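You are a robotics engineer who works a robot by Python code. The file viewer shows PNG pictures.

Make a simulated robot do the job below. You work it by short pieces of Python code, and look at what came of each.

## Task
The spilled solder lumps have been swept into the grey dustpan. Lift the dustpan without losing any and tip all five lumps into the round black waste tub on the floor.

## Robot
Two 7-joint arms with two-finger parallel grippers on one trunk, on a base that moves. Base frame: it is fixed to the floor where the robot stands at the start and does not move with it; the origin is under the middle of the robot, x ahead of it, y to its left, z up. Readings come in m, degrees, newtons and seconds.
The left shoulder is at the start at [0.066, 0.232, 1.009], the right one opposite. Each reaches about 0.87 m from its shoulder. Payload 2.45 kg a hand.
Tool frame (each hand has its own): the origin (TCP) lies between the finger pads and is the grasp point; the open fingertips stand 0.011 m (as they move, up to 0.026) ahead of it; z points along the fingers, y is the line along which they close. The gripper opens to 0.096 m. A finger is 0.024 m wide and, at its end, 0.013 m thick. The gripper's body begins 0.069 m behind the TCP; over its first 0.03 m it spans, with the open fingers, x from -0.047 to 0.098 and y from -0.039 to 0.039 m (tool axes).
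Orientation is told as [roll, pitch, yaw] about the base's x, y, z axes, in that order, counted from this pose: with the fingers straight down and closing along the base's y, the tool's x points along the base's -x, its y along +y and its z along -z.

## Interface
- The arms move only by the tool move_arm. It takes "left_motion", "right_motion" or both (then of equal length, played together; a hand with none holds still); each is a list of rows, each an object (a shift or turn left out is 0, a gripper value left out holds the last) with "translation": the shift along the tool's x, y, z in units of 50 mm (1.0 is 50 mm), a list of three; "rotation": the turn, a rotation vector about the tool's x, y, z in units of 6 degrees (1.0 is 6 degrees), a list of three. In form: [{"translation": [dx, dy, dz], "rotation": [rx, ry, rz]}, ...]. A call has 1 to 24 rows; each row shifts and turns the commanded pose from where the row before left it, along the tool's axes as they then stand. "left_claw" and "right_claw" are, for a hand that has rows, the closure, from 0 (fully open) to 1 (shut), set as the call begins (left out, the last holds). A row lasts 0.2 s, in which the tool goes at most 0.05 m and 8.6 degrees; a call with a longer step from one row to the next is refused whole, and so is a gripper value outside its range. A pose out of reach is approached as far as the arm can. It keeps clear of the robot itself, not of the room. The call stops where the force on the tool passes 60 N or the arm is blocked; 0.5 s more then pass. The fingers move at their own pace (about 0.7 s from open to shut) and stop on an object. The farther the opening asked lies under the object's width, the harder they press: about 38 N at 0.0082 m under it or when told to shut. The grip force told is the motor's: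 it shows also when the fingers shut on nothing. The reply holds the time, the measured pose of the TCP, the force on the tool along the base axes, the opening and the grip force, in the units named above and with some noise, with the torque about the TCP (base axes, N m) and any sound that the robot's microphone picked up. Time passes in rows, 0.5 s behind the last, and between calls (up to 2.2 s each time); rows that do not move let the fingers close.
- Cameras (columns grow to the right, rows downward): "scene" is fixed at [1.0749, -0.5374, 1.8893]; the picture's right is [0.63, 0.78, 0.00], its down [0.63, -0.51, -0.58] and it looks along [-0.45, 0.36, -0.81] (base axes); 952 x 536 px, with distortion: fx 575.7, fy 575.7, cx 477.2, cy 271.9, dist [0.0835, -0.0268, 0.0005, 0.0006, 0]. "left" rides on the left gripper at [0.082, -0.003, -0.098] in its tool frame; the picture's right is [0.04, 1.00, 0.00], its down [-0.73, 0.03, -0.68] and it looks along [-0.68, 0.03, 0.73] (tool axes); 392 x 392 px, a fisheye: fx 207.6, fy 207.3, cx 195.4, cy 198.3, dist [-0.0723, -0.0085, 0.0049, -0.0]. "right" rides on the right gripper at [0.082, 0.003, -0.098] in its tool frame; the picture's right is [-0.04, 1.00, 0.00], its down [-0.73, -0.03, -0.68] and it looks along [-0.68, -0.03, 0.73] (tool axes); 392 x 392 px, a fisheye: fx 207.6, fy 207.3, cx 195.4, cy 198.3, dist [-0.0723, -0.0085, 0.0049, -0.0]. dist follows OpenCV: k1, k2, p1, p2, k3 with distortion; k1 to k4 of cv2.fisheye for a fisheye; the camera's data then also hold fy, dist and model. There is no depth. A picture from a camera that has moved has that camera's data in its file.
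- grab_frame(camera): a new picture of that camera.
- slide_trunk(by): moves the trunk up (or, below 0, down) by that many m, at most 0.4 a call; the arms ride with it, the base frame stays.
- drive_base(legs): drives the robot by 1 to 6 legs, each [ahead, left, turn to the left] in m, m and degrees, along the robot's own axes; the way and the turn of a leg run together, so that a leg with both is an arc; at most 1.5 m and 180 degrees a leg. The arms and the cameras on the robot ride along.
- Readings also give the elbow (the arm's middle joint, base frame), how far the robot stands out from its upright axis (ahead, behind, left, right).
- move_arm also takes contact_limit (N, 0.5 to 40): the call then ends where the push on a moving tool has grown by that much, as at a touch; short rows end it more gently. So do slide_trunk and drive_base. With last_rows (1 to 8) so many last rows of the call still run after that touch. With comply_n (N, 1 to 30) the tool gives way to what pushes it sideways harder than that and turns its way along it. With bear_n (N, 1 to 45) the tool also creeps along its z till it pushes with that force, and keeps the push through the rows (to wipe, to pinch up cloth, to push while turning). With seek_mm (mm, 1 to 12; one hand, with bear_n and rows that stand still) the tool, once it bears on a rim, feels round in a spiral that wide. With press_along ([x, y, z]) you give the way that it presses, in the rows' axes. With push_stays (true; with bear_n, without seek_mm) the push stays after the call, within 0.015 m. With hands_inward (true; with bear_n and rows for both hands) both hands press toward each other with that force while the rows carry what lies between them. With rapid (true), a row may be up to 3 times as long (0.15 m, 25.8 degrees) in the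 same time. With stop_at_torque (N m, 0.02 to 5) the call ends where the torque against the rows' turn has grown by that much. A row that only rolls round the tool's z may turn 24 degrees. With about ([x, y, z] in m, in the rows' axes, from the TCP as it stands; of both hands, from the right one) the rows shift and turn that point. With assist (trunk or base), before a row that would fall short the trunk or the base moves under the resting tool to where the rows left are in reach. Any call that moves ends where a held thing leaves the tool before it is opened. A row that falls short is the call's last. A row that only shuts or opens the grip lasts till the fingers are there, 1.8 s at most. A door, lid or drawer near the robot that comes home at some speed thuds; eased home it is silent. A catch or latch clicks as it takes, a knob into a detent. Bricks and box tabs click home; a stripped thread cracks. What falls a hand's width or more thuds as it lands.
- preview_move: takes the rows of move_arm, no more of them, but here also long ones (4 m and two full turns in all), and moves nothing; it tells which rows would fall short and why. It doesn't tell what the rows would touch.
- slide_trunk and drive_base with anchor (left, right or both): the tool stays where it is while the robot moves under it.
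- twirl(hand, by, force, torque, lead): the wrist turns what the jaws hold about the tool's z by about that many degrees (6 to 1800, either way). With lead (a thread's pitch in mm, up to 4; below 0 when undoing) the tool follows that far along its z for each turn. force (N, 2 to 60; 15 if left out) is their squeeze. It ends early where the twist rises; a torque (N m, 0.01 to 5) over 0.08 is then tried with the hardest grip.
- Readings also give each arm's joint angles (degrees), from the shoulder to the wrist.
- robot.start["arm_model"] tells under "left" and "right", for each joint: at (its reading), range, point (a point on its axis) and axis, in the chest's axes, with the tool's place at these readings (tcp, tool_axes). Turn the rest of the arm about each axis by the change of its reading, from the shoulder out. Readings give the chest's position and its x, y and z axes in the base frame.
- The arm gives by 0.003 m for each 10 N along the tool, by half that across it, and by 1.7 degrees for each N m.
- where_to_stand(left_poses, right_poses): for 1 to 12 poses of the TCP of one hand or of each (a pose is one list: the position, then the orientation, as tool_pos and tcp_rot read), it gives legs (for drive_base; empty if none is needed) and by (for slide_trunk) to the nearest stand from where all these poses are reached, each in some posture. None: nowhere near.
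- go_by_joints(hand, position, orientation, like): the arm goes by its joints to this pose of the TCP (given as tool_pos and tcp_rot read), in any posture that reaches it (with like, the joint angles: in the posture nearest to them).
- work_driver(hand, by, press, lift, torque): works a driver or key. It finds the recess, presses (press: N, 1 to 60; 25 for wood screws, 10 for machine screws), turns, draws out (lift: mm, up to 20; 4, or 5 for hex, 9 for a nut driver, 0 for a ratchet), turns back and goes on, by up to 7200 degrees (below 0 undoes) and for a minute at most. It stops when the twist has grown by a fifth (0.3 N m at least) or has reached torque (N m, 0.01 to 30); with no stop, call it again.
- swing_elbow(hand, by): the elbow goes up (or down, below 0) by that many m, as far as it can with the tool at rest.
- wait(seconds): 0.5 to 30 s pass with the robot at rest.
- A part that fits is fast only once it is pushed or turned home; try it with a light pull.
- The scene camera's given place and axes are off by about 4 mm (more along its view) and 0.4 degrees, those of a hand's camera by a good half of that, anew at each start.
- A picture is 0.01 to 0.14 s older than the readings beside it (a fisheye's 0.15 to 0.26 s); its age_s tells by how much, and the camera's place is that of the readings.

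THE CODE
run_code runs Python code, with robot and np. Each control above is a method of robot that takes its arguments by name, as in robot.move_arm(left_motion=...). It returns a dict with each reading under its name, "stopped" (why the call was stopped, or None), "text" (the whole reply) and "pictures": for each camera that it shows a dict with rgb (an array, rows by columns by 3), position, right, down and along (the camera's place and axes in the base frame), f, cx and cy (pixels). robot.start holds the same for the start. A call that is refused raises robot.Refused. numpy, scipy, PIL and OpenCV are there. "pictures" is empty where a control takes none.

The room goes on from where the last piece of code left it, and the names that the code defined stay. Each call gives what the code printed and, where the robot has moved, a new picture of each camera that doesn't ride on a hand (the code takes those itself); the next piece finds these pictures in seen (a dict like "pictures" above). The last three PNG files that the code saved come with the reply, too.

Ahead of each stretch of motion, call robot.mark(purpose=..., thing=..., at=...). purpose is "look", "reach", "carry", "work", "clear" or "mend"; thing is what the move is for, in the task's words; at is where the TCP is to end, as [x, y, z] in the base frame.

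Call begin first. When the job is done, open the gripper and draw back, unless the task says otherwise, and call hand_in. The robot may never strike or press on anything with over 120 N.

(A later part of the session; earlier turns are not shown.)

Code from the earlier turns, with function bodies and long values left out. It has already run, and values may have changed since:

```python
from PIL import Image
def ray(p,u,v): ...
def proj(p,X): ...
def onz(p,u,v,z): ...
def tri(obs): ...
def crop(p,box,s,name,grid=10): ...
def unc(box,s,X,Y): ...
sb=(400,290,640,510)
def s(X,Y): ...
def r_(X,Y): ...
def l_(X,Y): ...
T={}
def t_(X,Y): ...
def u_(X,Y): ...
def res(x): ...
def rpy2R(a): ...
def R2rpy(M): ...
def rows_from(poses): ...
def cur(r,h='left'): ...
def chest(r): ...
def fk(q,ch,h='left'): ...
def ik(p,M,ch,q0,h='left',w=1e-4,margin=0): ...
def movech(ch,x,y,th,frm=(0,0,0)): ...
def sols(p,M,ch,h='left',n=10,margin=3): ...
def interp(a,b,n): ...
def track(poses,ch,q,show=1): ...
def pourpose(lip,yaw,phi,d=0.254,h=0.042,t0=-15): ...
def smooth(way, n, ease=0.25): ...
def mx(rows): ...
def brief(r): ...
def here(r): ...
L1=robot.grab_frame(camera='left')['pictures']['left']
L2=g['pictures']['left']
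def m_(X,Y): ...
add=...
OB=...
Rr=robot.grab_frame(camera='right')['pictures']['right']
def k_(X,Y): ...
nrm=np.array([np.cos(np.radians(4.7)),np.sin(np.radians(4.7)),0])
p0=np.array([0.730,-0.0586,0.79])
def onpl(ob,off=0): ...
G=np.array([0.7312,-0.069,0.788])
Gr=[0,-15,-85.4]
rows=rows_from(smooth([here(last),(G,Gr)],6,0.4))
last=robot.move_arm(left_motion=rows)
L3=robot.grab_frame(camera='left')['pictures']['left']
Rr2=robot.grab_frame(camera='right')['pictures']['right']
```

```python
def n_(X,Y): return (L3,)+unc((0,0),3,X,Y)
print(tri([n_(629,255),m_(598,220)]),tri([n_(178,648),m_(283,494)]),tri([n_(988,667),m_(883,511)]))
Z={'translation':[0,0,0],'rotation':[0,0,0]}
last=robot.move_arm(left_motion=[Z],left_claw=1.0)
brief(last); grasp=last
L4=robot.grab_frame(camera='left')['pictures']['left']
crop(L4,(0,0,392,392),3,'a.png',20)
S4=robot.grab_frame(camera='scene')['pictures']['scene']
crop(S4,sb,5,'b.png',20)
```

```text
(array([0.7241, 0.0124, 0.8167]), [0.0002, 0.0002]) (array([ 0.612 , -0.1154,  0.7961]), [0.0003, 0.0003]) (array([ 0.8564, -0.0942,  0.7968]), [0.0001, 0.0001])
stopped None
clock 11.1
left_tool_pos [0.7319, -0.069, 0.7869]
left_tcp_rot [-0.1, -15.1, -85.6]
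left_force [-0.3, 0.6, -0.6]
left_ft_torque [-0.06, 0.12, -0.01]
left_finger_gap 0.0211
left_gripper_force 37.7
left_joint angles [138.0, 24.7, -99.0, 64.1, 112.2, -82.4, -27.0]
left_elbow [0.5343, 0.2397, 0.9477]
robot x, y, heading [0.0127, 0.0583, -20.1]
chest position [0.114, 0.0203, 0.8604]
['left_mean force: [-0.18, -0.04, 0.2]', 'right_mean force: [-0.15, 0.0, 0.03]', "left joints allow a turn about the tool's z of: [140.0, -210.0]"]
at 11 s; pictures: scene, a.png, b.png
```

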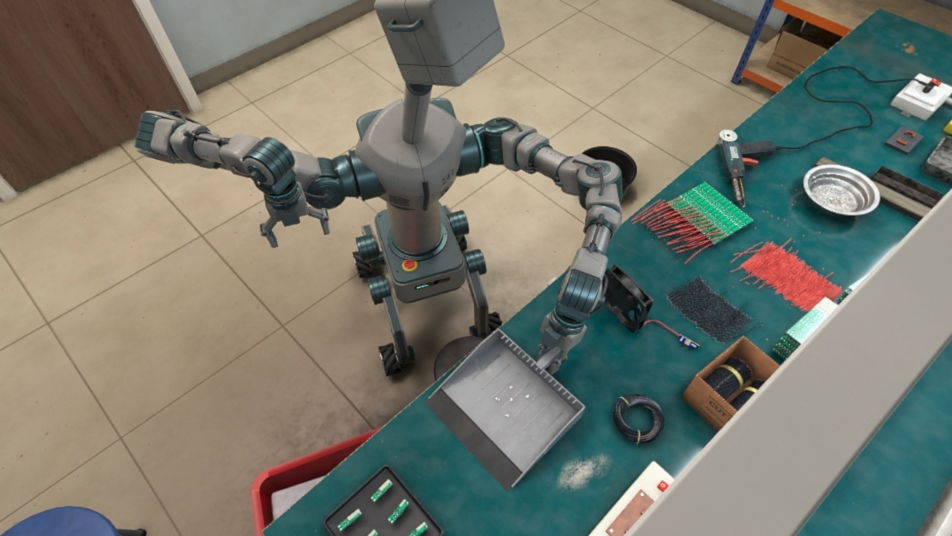

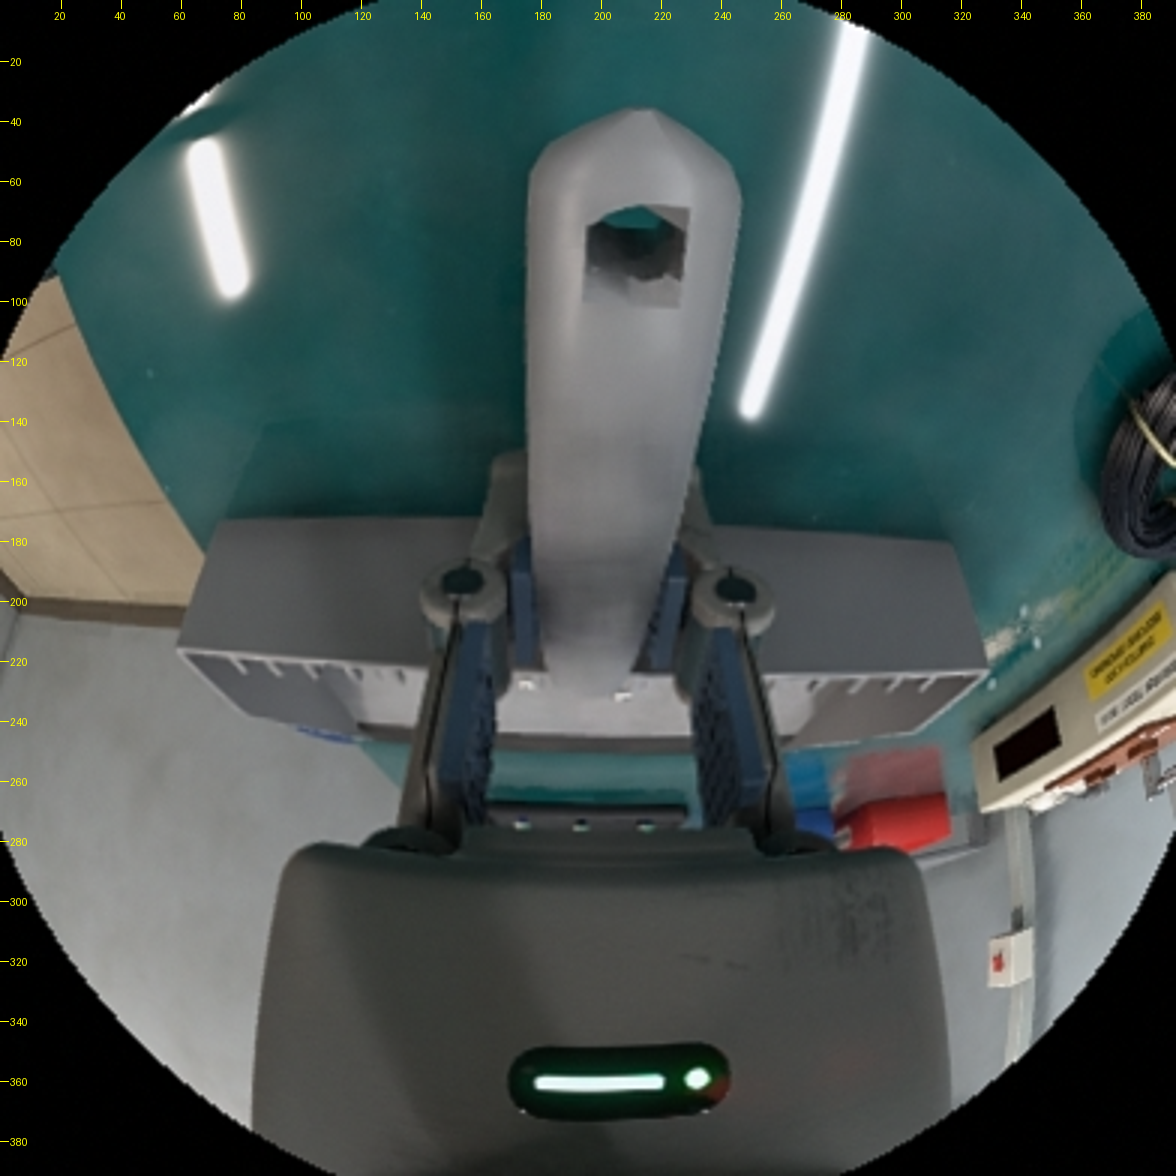

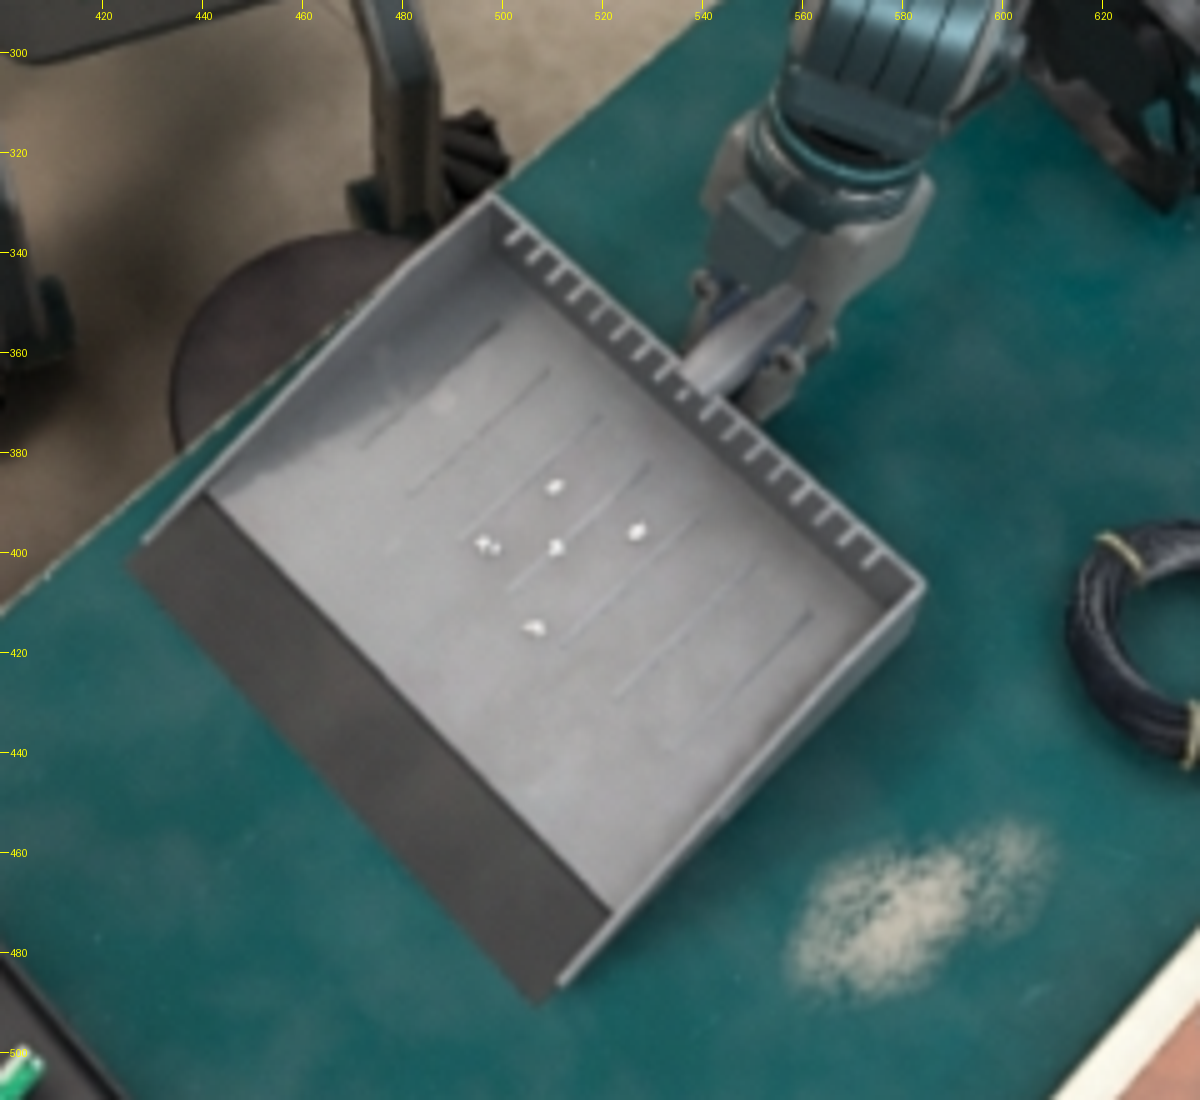

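```python
U=G+[-0.004,0,0.05]
robot.mark(purpose='carry',thing='grey dustpan',at=U.tolist())
rows=rows_from(smooth([(G,Gr),(U,[0,-22,-85.4])],6,0.4))
last=robot.move_arm(left_motion=rows)
brief(last)
L5=robot.grab_frame(camera='left')['pictures']['left']
crop(L5,(0,0,392,392),3,'a.png',20)
S5=robot.grab_frame(camera='scene')['pictures']['scene']
crop(S5,sb,5,'b.png',20)
```

```text
stopped stopped in row 6 (left hand): the held thing left the tool; the commanded pose is now the measured one
clock 12.9
left_tool_pos [0.7272, -0.0696, 0.8383]
left_tcp_rot [0.0, -22.0, -85.1]
left_force [-1.0, 0.1, 0.1]
left_ft_torque [-0.02, -0.02, -0.02]
left_finger_gap 0.0
left_gripper_force 28.2
left_joint angles [140.8, 27.5, -95.9, 65.6, 115.2, -81.2, -26.5]
left_elbow [0.5279, 0.2584, 0.9646]
robot x, y, heading [0.0126, 0.0583, -20.1]
chest position [0.1138, 0.0204, 0.8606]
["left joints allow a turn about the tool's z of: [140.0, -220.0]", 'stopped in row 6 (left hand): the held thing left the tool; the commanded pose is now the measured one']
at 13 s; pictures: scene, a.png, b.png
```

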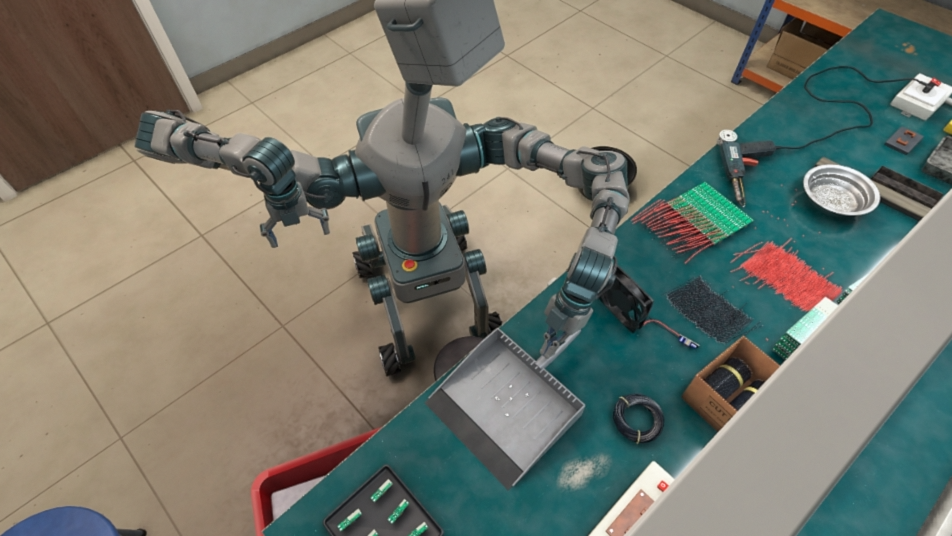

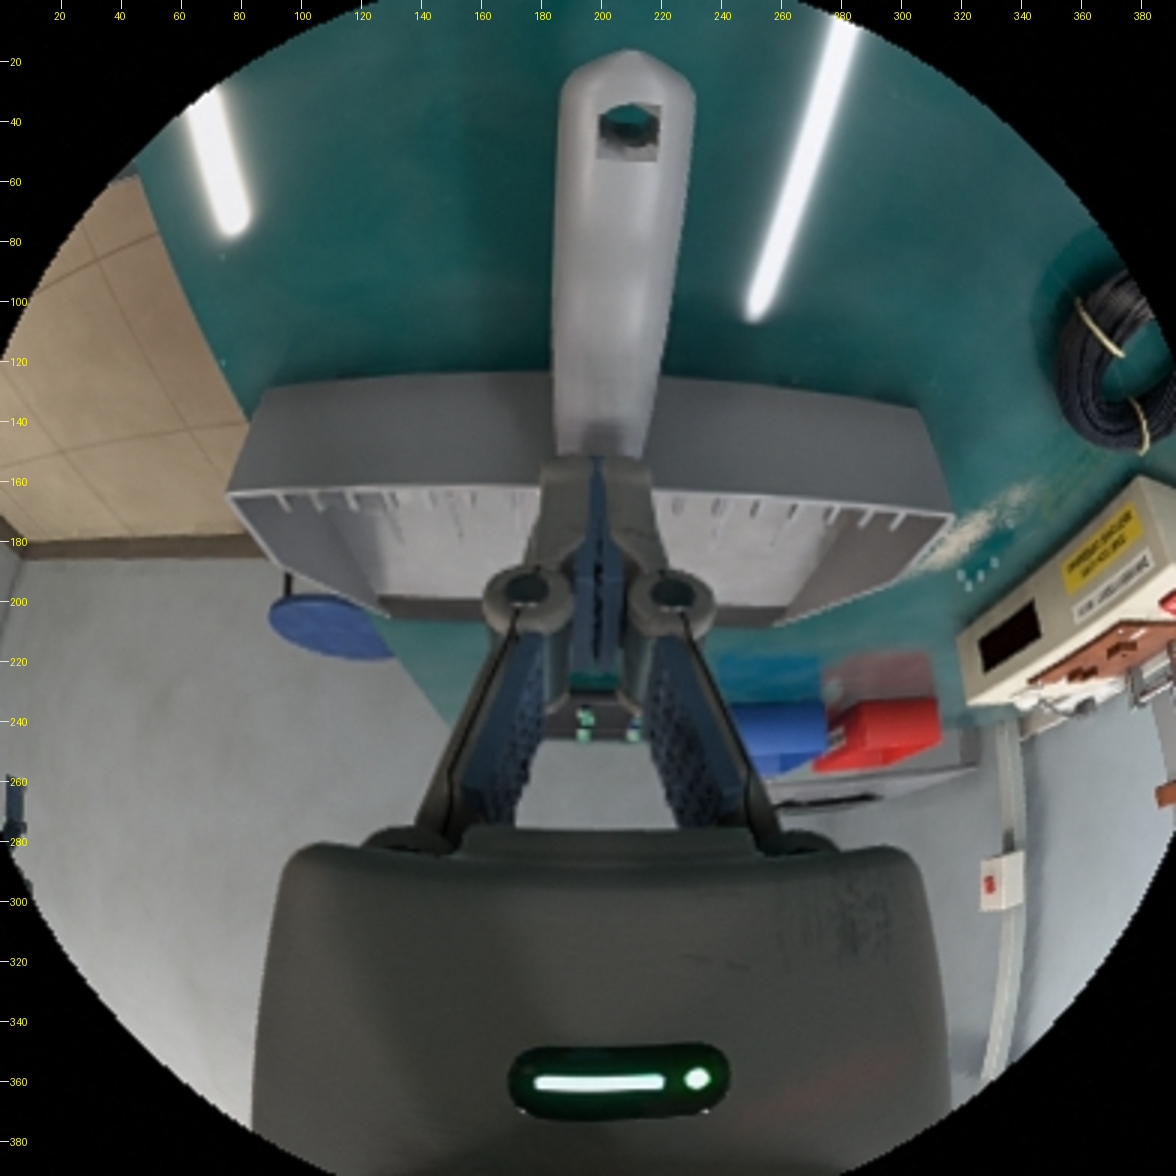

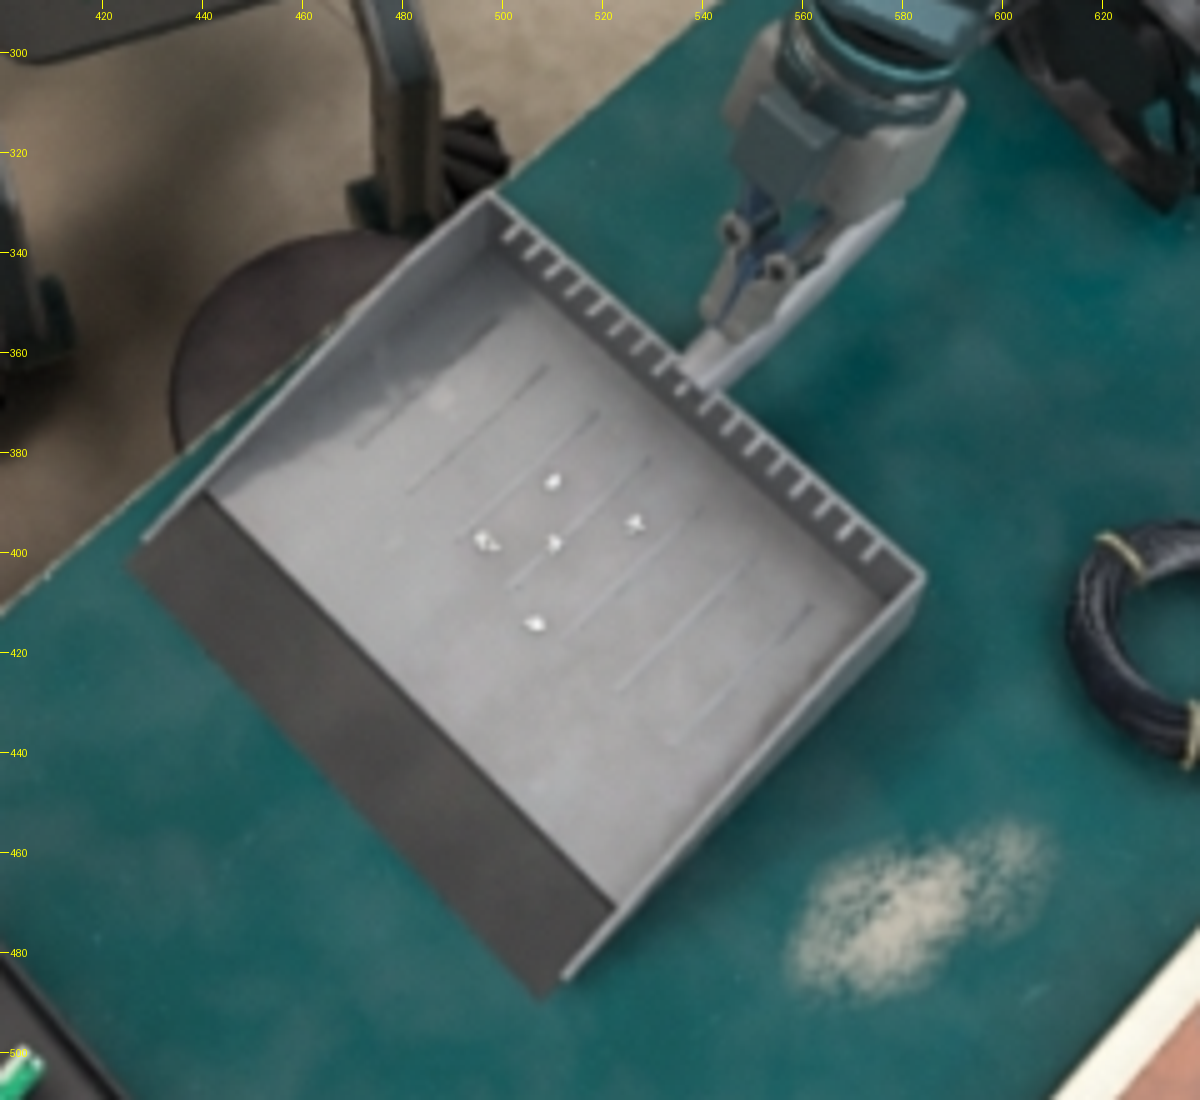

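```python
print(last['text'])
g=robot.grab_frame(camera='left'); L6=g['pictures']['left']; print(g['text'][:400])
S6=robot.grab_frame(camera='scene')['pictures']['scene']
Rr3=robot.grab_frame(camera='right')['pictures']['right']
def strip(ps,box,s,name,gamma=1.0):
    ims=[np.array(Image.fromarray(p['rgb']).crop(box).resize(((box[2]-box[0])*s,(box[3]-box[1])*s),Image.BICUBIC)) for p in ps]
    a=np.hstack(ims); a=(255*(a/255.)**gamma).astype(np.uint8); Image.fromarray(a).save(name)
strip([L4,L6],(130,130,270,260),7,'a.png',0.7)
strip([S4,S5,S6],(420,315,595,495),4,'b.png')
strip([Rr,Rr3],(280,210,380,310),9,'c.png',0.8)
```

```text
clock: 12.9
left_tool_pos: [0.7272, -0.0696, 0.8383]
left_tcp_rot: [0.0, -22.0, -85.1]
left_force: [-1.0, 0.1, 0.1]
left_ft_torque: [-0.02, -0.02, -0.02]
left_finger_gap: 0.0
left_gripper_force: 28.2
left_joint angles: [140.8, 27.5, -95.9, 65.6, 115.2, -81.2, -26.5]
left_elbow: [0.5279, 0.2584, 0.9646]
right_tool_pos: [0.2305, -0.3438, 0.9368]
right_tcp_rot: [0.0, -0.1, -19.9]
right_force: [-0.8, 0.1, 0.2]
right_ft_torque: [0.0, 0.01, -0.01]
right_finger_gap: 0.0957
right_gripper_force: 0.1
right_joint angles: [40.9, 124.7, 31.1, 122.5, 142.8, -100.8, 44.7]
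right_elbow: [-0.0618, -0.4493, 1.0639]
left joints allow a turn about the tool's z of: [140.0, -220.0]
trunk travel left (down, up): [-0.03, 0.537]
robot x, y, heading: [0.0126, 0.0583, -20.1]
stands out: [0.749, 0.309, 0.435, 0.588]
chest position: [0.1138, 0.0204, 0.8606]
chest axes: [[0.8142, -0.2936, -0.501], [0.3398, 0.9405, 0.001], [0.4709, -0.171, 0.8655]]
stopped in row 6 (left hand): the held thing left the tool; the commanded pose is now the measured one
taken
at 13 s; pictures: a.png, c.png
```

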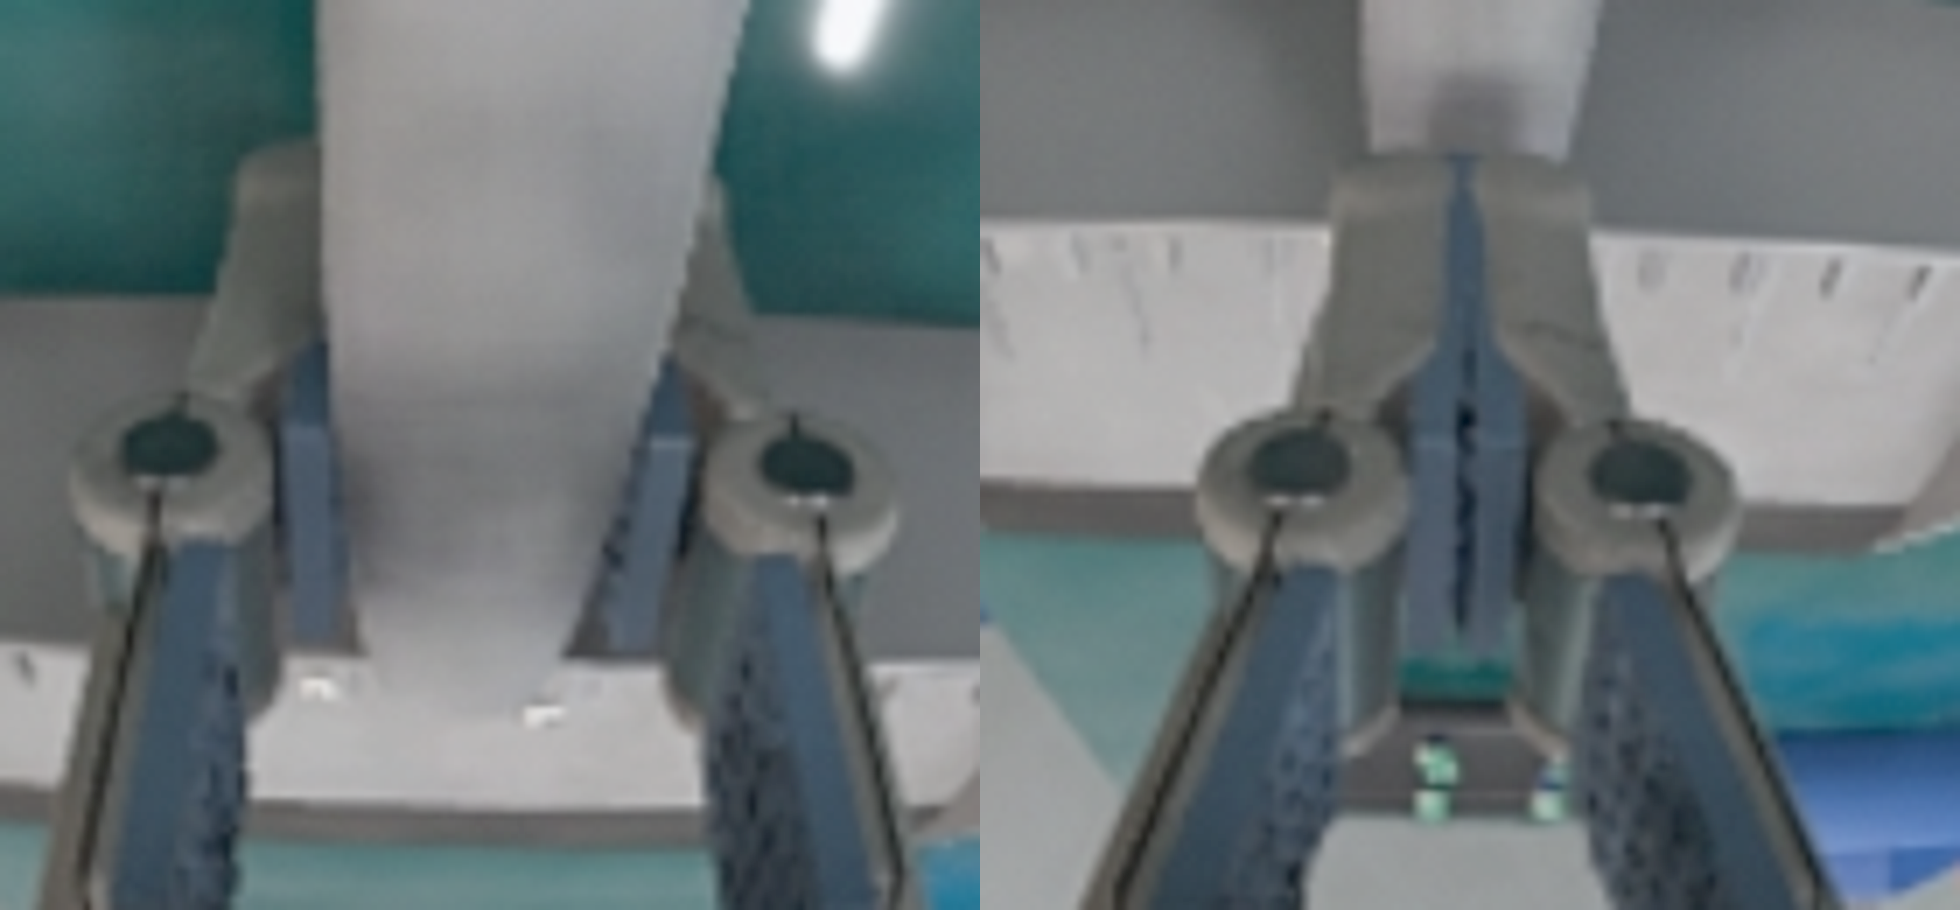

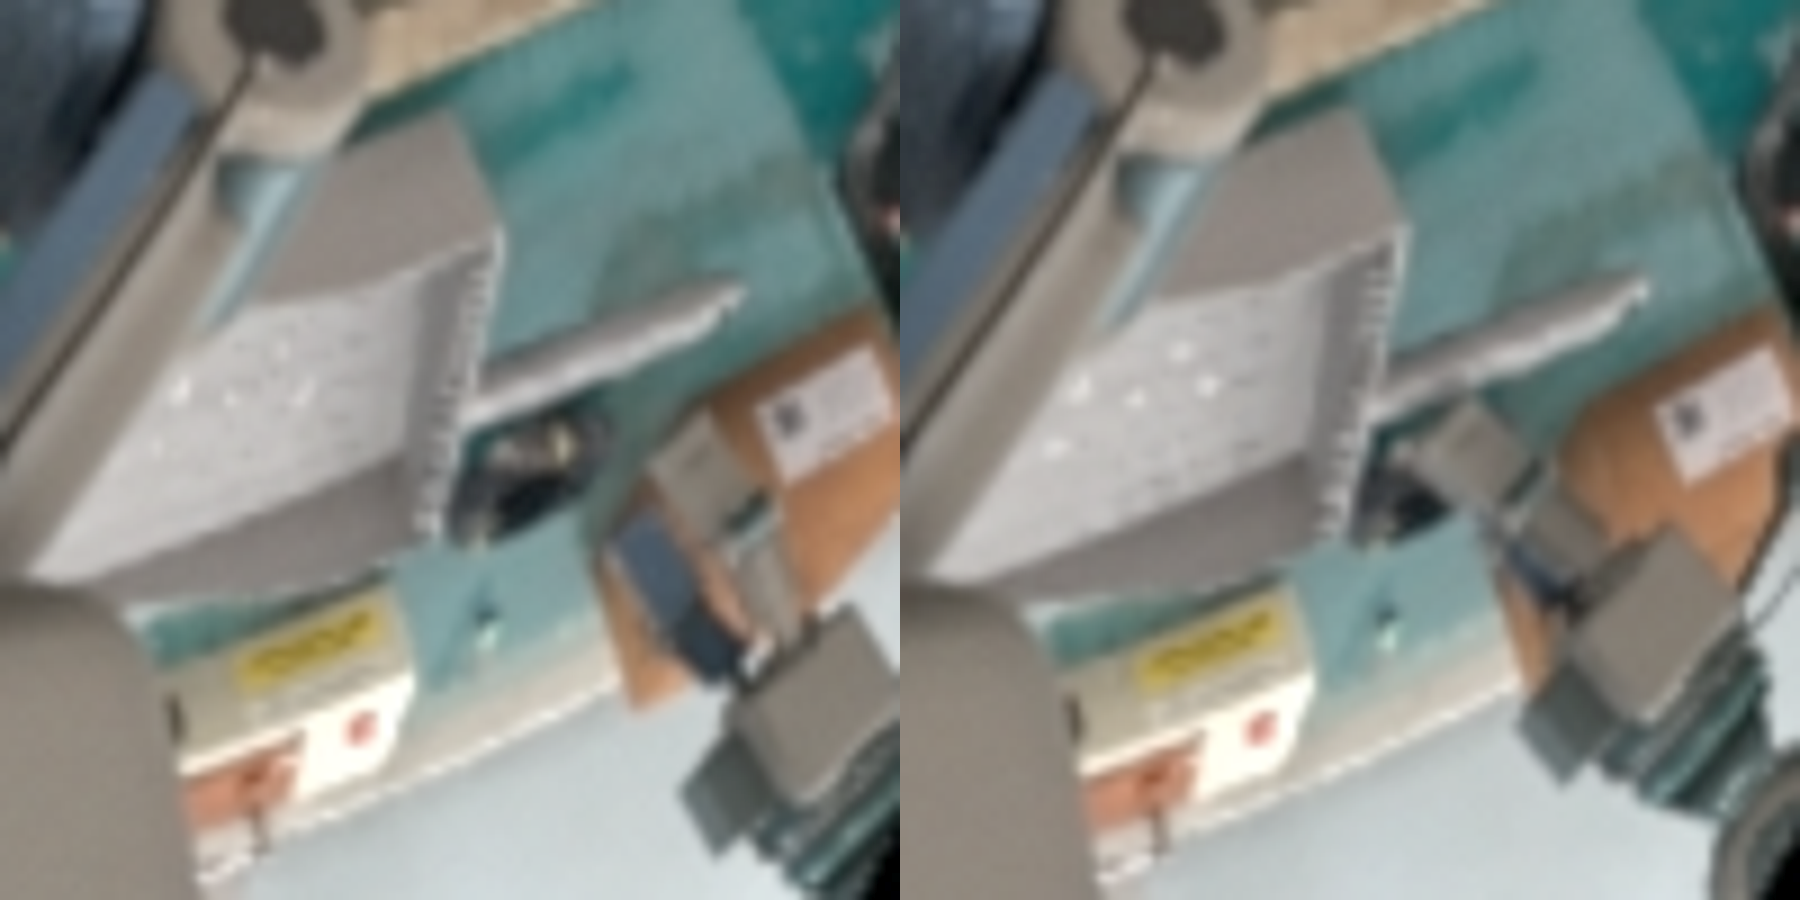

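```python
def o_(X,Y): return (L5,)+unc((0,0),3,X,Y)
A,B=onz(*o_(227,494),0.7965),onz(*o_(953,514),0.7965); print(A,B,(A+B)/2,np.degrees(np.arctan2(B[1]-A[1],B[0]-A[0])))
A,B=onz(*n_(178,648),0.7965),onz(*n_(988,667),0.7965); print(A,B,(A+B)/2,np.degrees(np.arctan2(B[1]-A[1],B[0]-A[0])))
print('hole',onz(*o_(628,131),0.8167))
for (a,b,y,z) in [(553,672,280,.796),(553,657,390,.792),(555,646,450,.79)]:
    A,B=onz(*o_(a,y),z),onz(*o_(b,y+4),z); print((A+B)/2,np.linalg.norm(A-B))
for (a,b,y,z) in [(523,703,420,.797),(529,673,550,.793),(540,640,650,.79)]:
    A,B=onz(*n_(a,y),z),onz(*n_(b,y),z); print((A+B)/2,np.linalg.norm(A-B))
print(np.abs(L5['rgb'].astype(int)-L6['rgb']).mean())
strip([S4,S6],(420,315,595,495),5,'d.png')
```

```text
[ 0.6132 -0.1118  0.7965] [ 0.8503 -0.089   0.7965] [ 0.7317 -0.1004  0.7965] 5.486521602671009
[ 0.6128 -0.1149  0.7965] [ 0.8571 -0.0947  0.7965] [ 0.7349 -0.1048  0.7965] 4.706478593856299
hole [0.7214 0.0132 0.8167]
[ 0.7259 -0.0288  0.796 ] 0.02320550136558979
[ 0.7296 -0.0655  0.792 ] 0.025052364273805233
[ 0.7321 -0.0917  0.79  ] 0.02511013444060724
[ 0.7284 -0.0228  0.797 ] 0.02496127505492846
[ 0.7316 -0.0589  0.793 ] 0.026936748784941213
[ 0.7351 -0.1059  0.79  ] 0.025368800860996896
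0.9957266069693184
at 13 s; pictures: d.png
```

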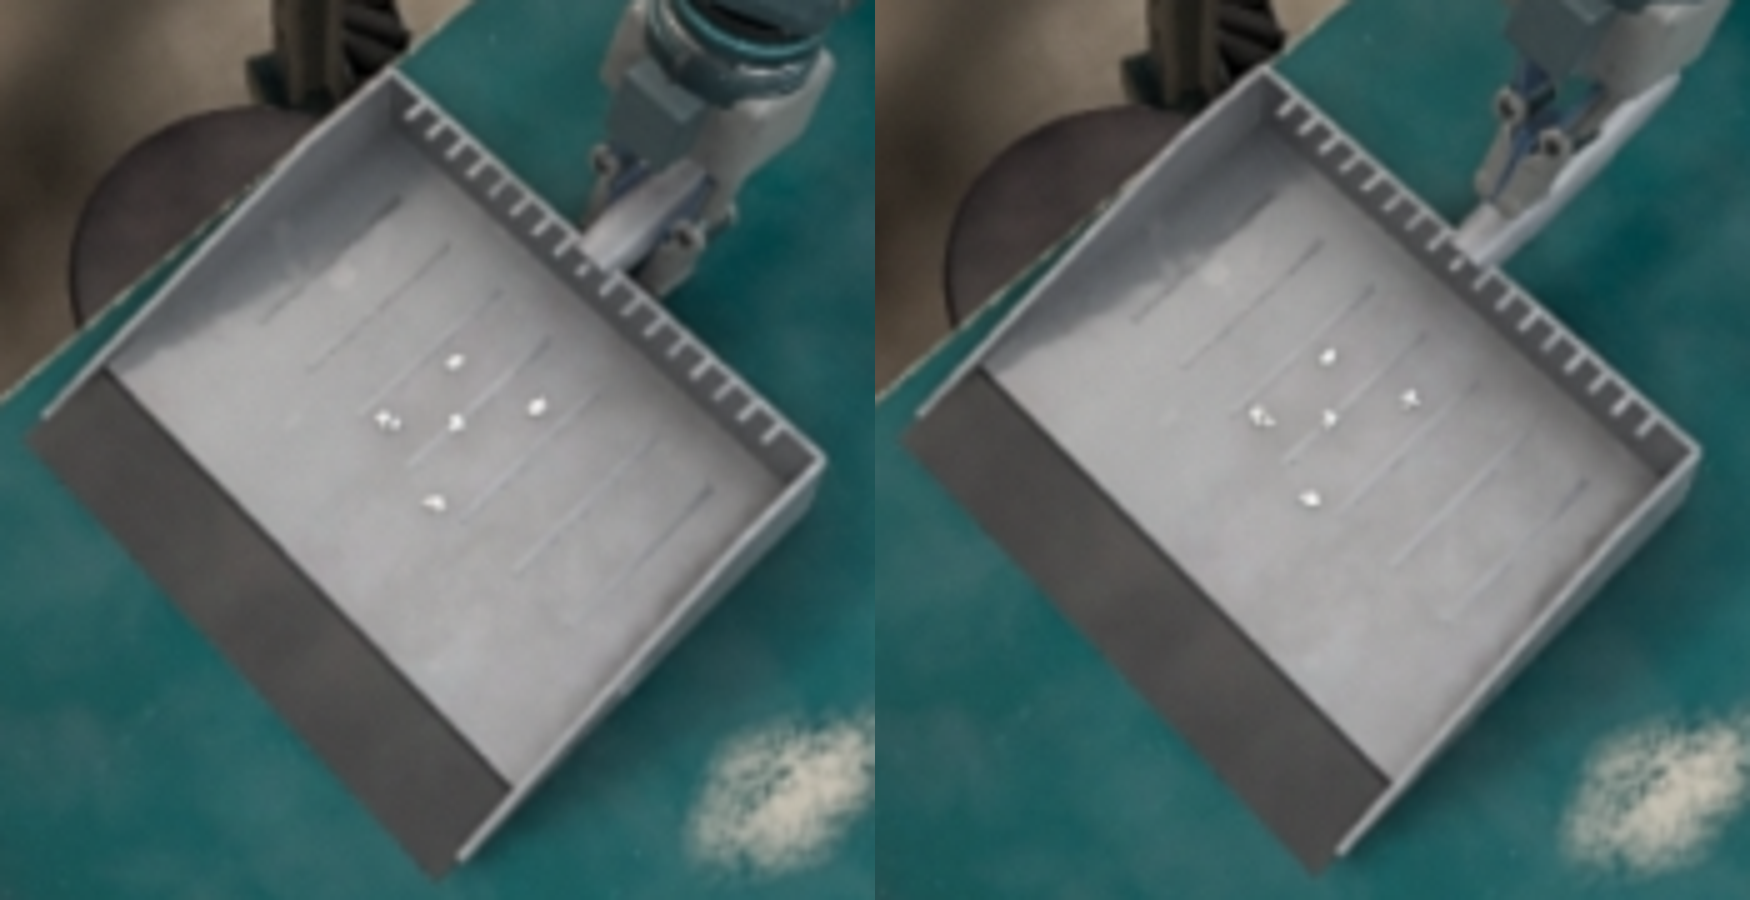

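```python
G2=np.array([0.7299,-0.070,0.790]); G2r=[0,-17,-84.7]
robot.mark(purpose='mend',thing='grey dustpan',at=G2.tolist())
rows=[Z,Z,Z]+rows_from(smooth([here(last),(G2,G2r)],5,0.4))
last=robot.move_arm(left_motion=rows,left_claw=0.45)
brief(last)
L7=robot.grab_frame(camera='left')['pictures']['left']
assert last['stopped'] is None and np.linalg.norm(last['left_force'])<4
last=robot.move_arm(left_motion=[Z],left_claw=1.0)
brief(last); grasp=last
L8=robot.grab_frame(camera='left')['pictures']['left']
assert 0.015<last['left_finger_gap']<0.03
U=G2+[0,0,0.02]; Ur=[0,-19,-84.7]
last=robot.move_arm(left_motion=rows_from(smooth([(G2,G2r),(U,Ur)],5,0.4)))
brief(last)
L9=robot.grab_frame(camera='left')['pictures']['left']
S9=robot.grab_frame(camera='scene')['pictures']['scene']
R9=robot.grab_frame(camera='right')['pictures']['right']
strip([L7,L8,L9],(40,10,350,290),2,'a.png')
strip([S6,S9],(420,315,595,495),5,'b.png')
strip([Rr3,R9],(250,210,380,310),7,'c.png',0.8)
```

```text
stopped None
clock 15.4
left_tool_pos [0.7298, -0.0696, 0.791]
left_tcp_rot [0.2, -17.2, -84.9]
left_force [-0.3, -0.4, 0.3]
left_ft_torque [0.0, -0.01, 0.0]
left_finger_gap 0.0525
left_gripper_force 0.0
left_joint angles [137.5, 26.2, -97.6, 66.1, 111.4, -80.9, -25.6]
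left_elbow [0.5328, 0.2475, 0.949]
robot x, y, heading [0.0127, 0.0583, -20.1]
chest position [0.1138, 0.0204, 0.8606]
["left joints allow a turn about the tool's z of: [140.0, -210.0]"]
stopped None
clock 16.2
left_tool_pos [0.7302, -0.0697, 0.791]
left_tcp_rot [0.0, -17.0, -85.2]
left_force [-0.6, 1.4, -0.8]
left_ft_torque [-0.07, -0.14, -0.1]
left_finger_gap 0.0219
left_gripper_force 38.2
left_joint angles [137.5, 26.0, -97.5, 65.7, 111.4, -81.2, -25.9]
left_elbow [0.5343, 0.2508, 0.9458]
robot x, y, heading [0.0126, 0.0583, -20.1]
chest position [0.1139, 0.0204, 0.8605]
['left_mean force: [-0.52, -0.19, 0.28]', 'right_mean force: [0.36, -0.12, -0.16]', "left joints allow a turn about the tool's z of: [140.0, -210.0]"]
stopped None
clock 17.6
left_tool_pos [0.729, -0.0702, 0.8095]
left_tcp_rot [-0.2, -19.0, -84.7]
left_force [0.4, 0.0, -2.7]
left_ft_torque [0.25, 0.01, 0.01]
left_finger_gap 0.0219
left_gripper_force 38.3
left_joint angles [138.9, 26.6, -97.4, 65.6, 113.4, -81.0, -25.9]
left_elbow [0.5324, 0.2512, 0.9573]
robot x, y, heading [0.0127, 0.0582, -20.1]
chest position [0.1124, 0.022, 0.8623]
["left joints allow a turn about the tool's z of: [140.0, -220.0]"]
at 18 s; pictures: scene, a.png, b.png, c.png
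```

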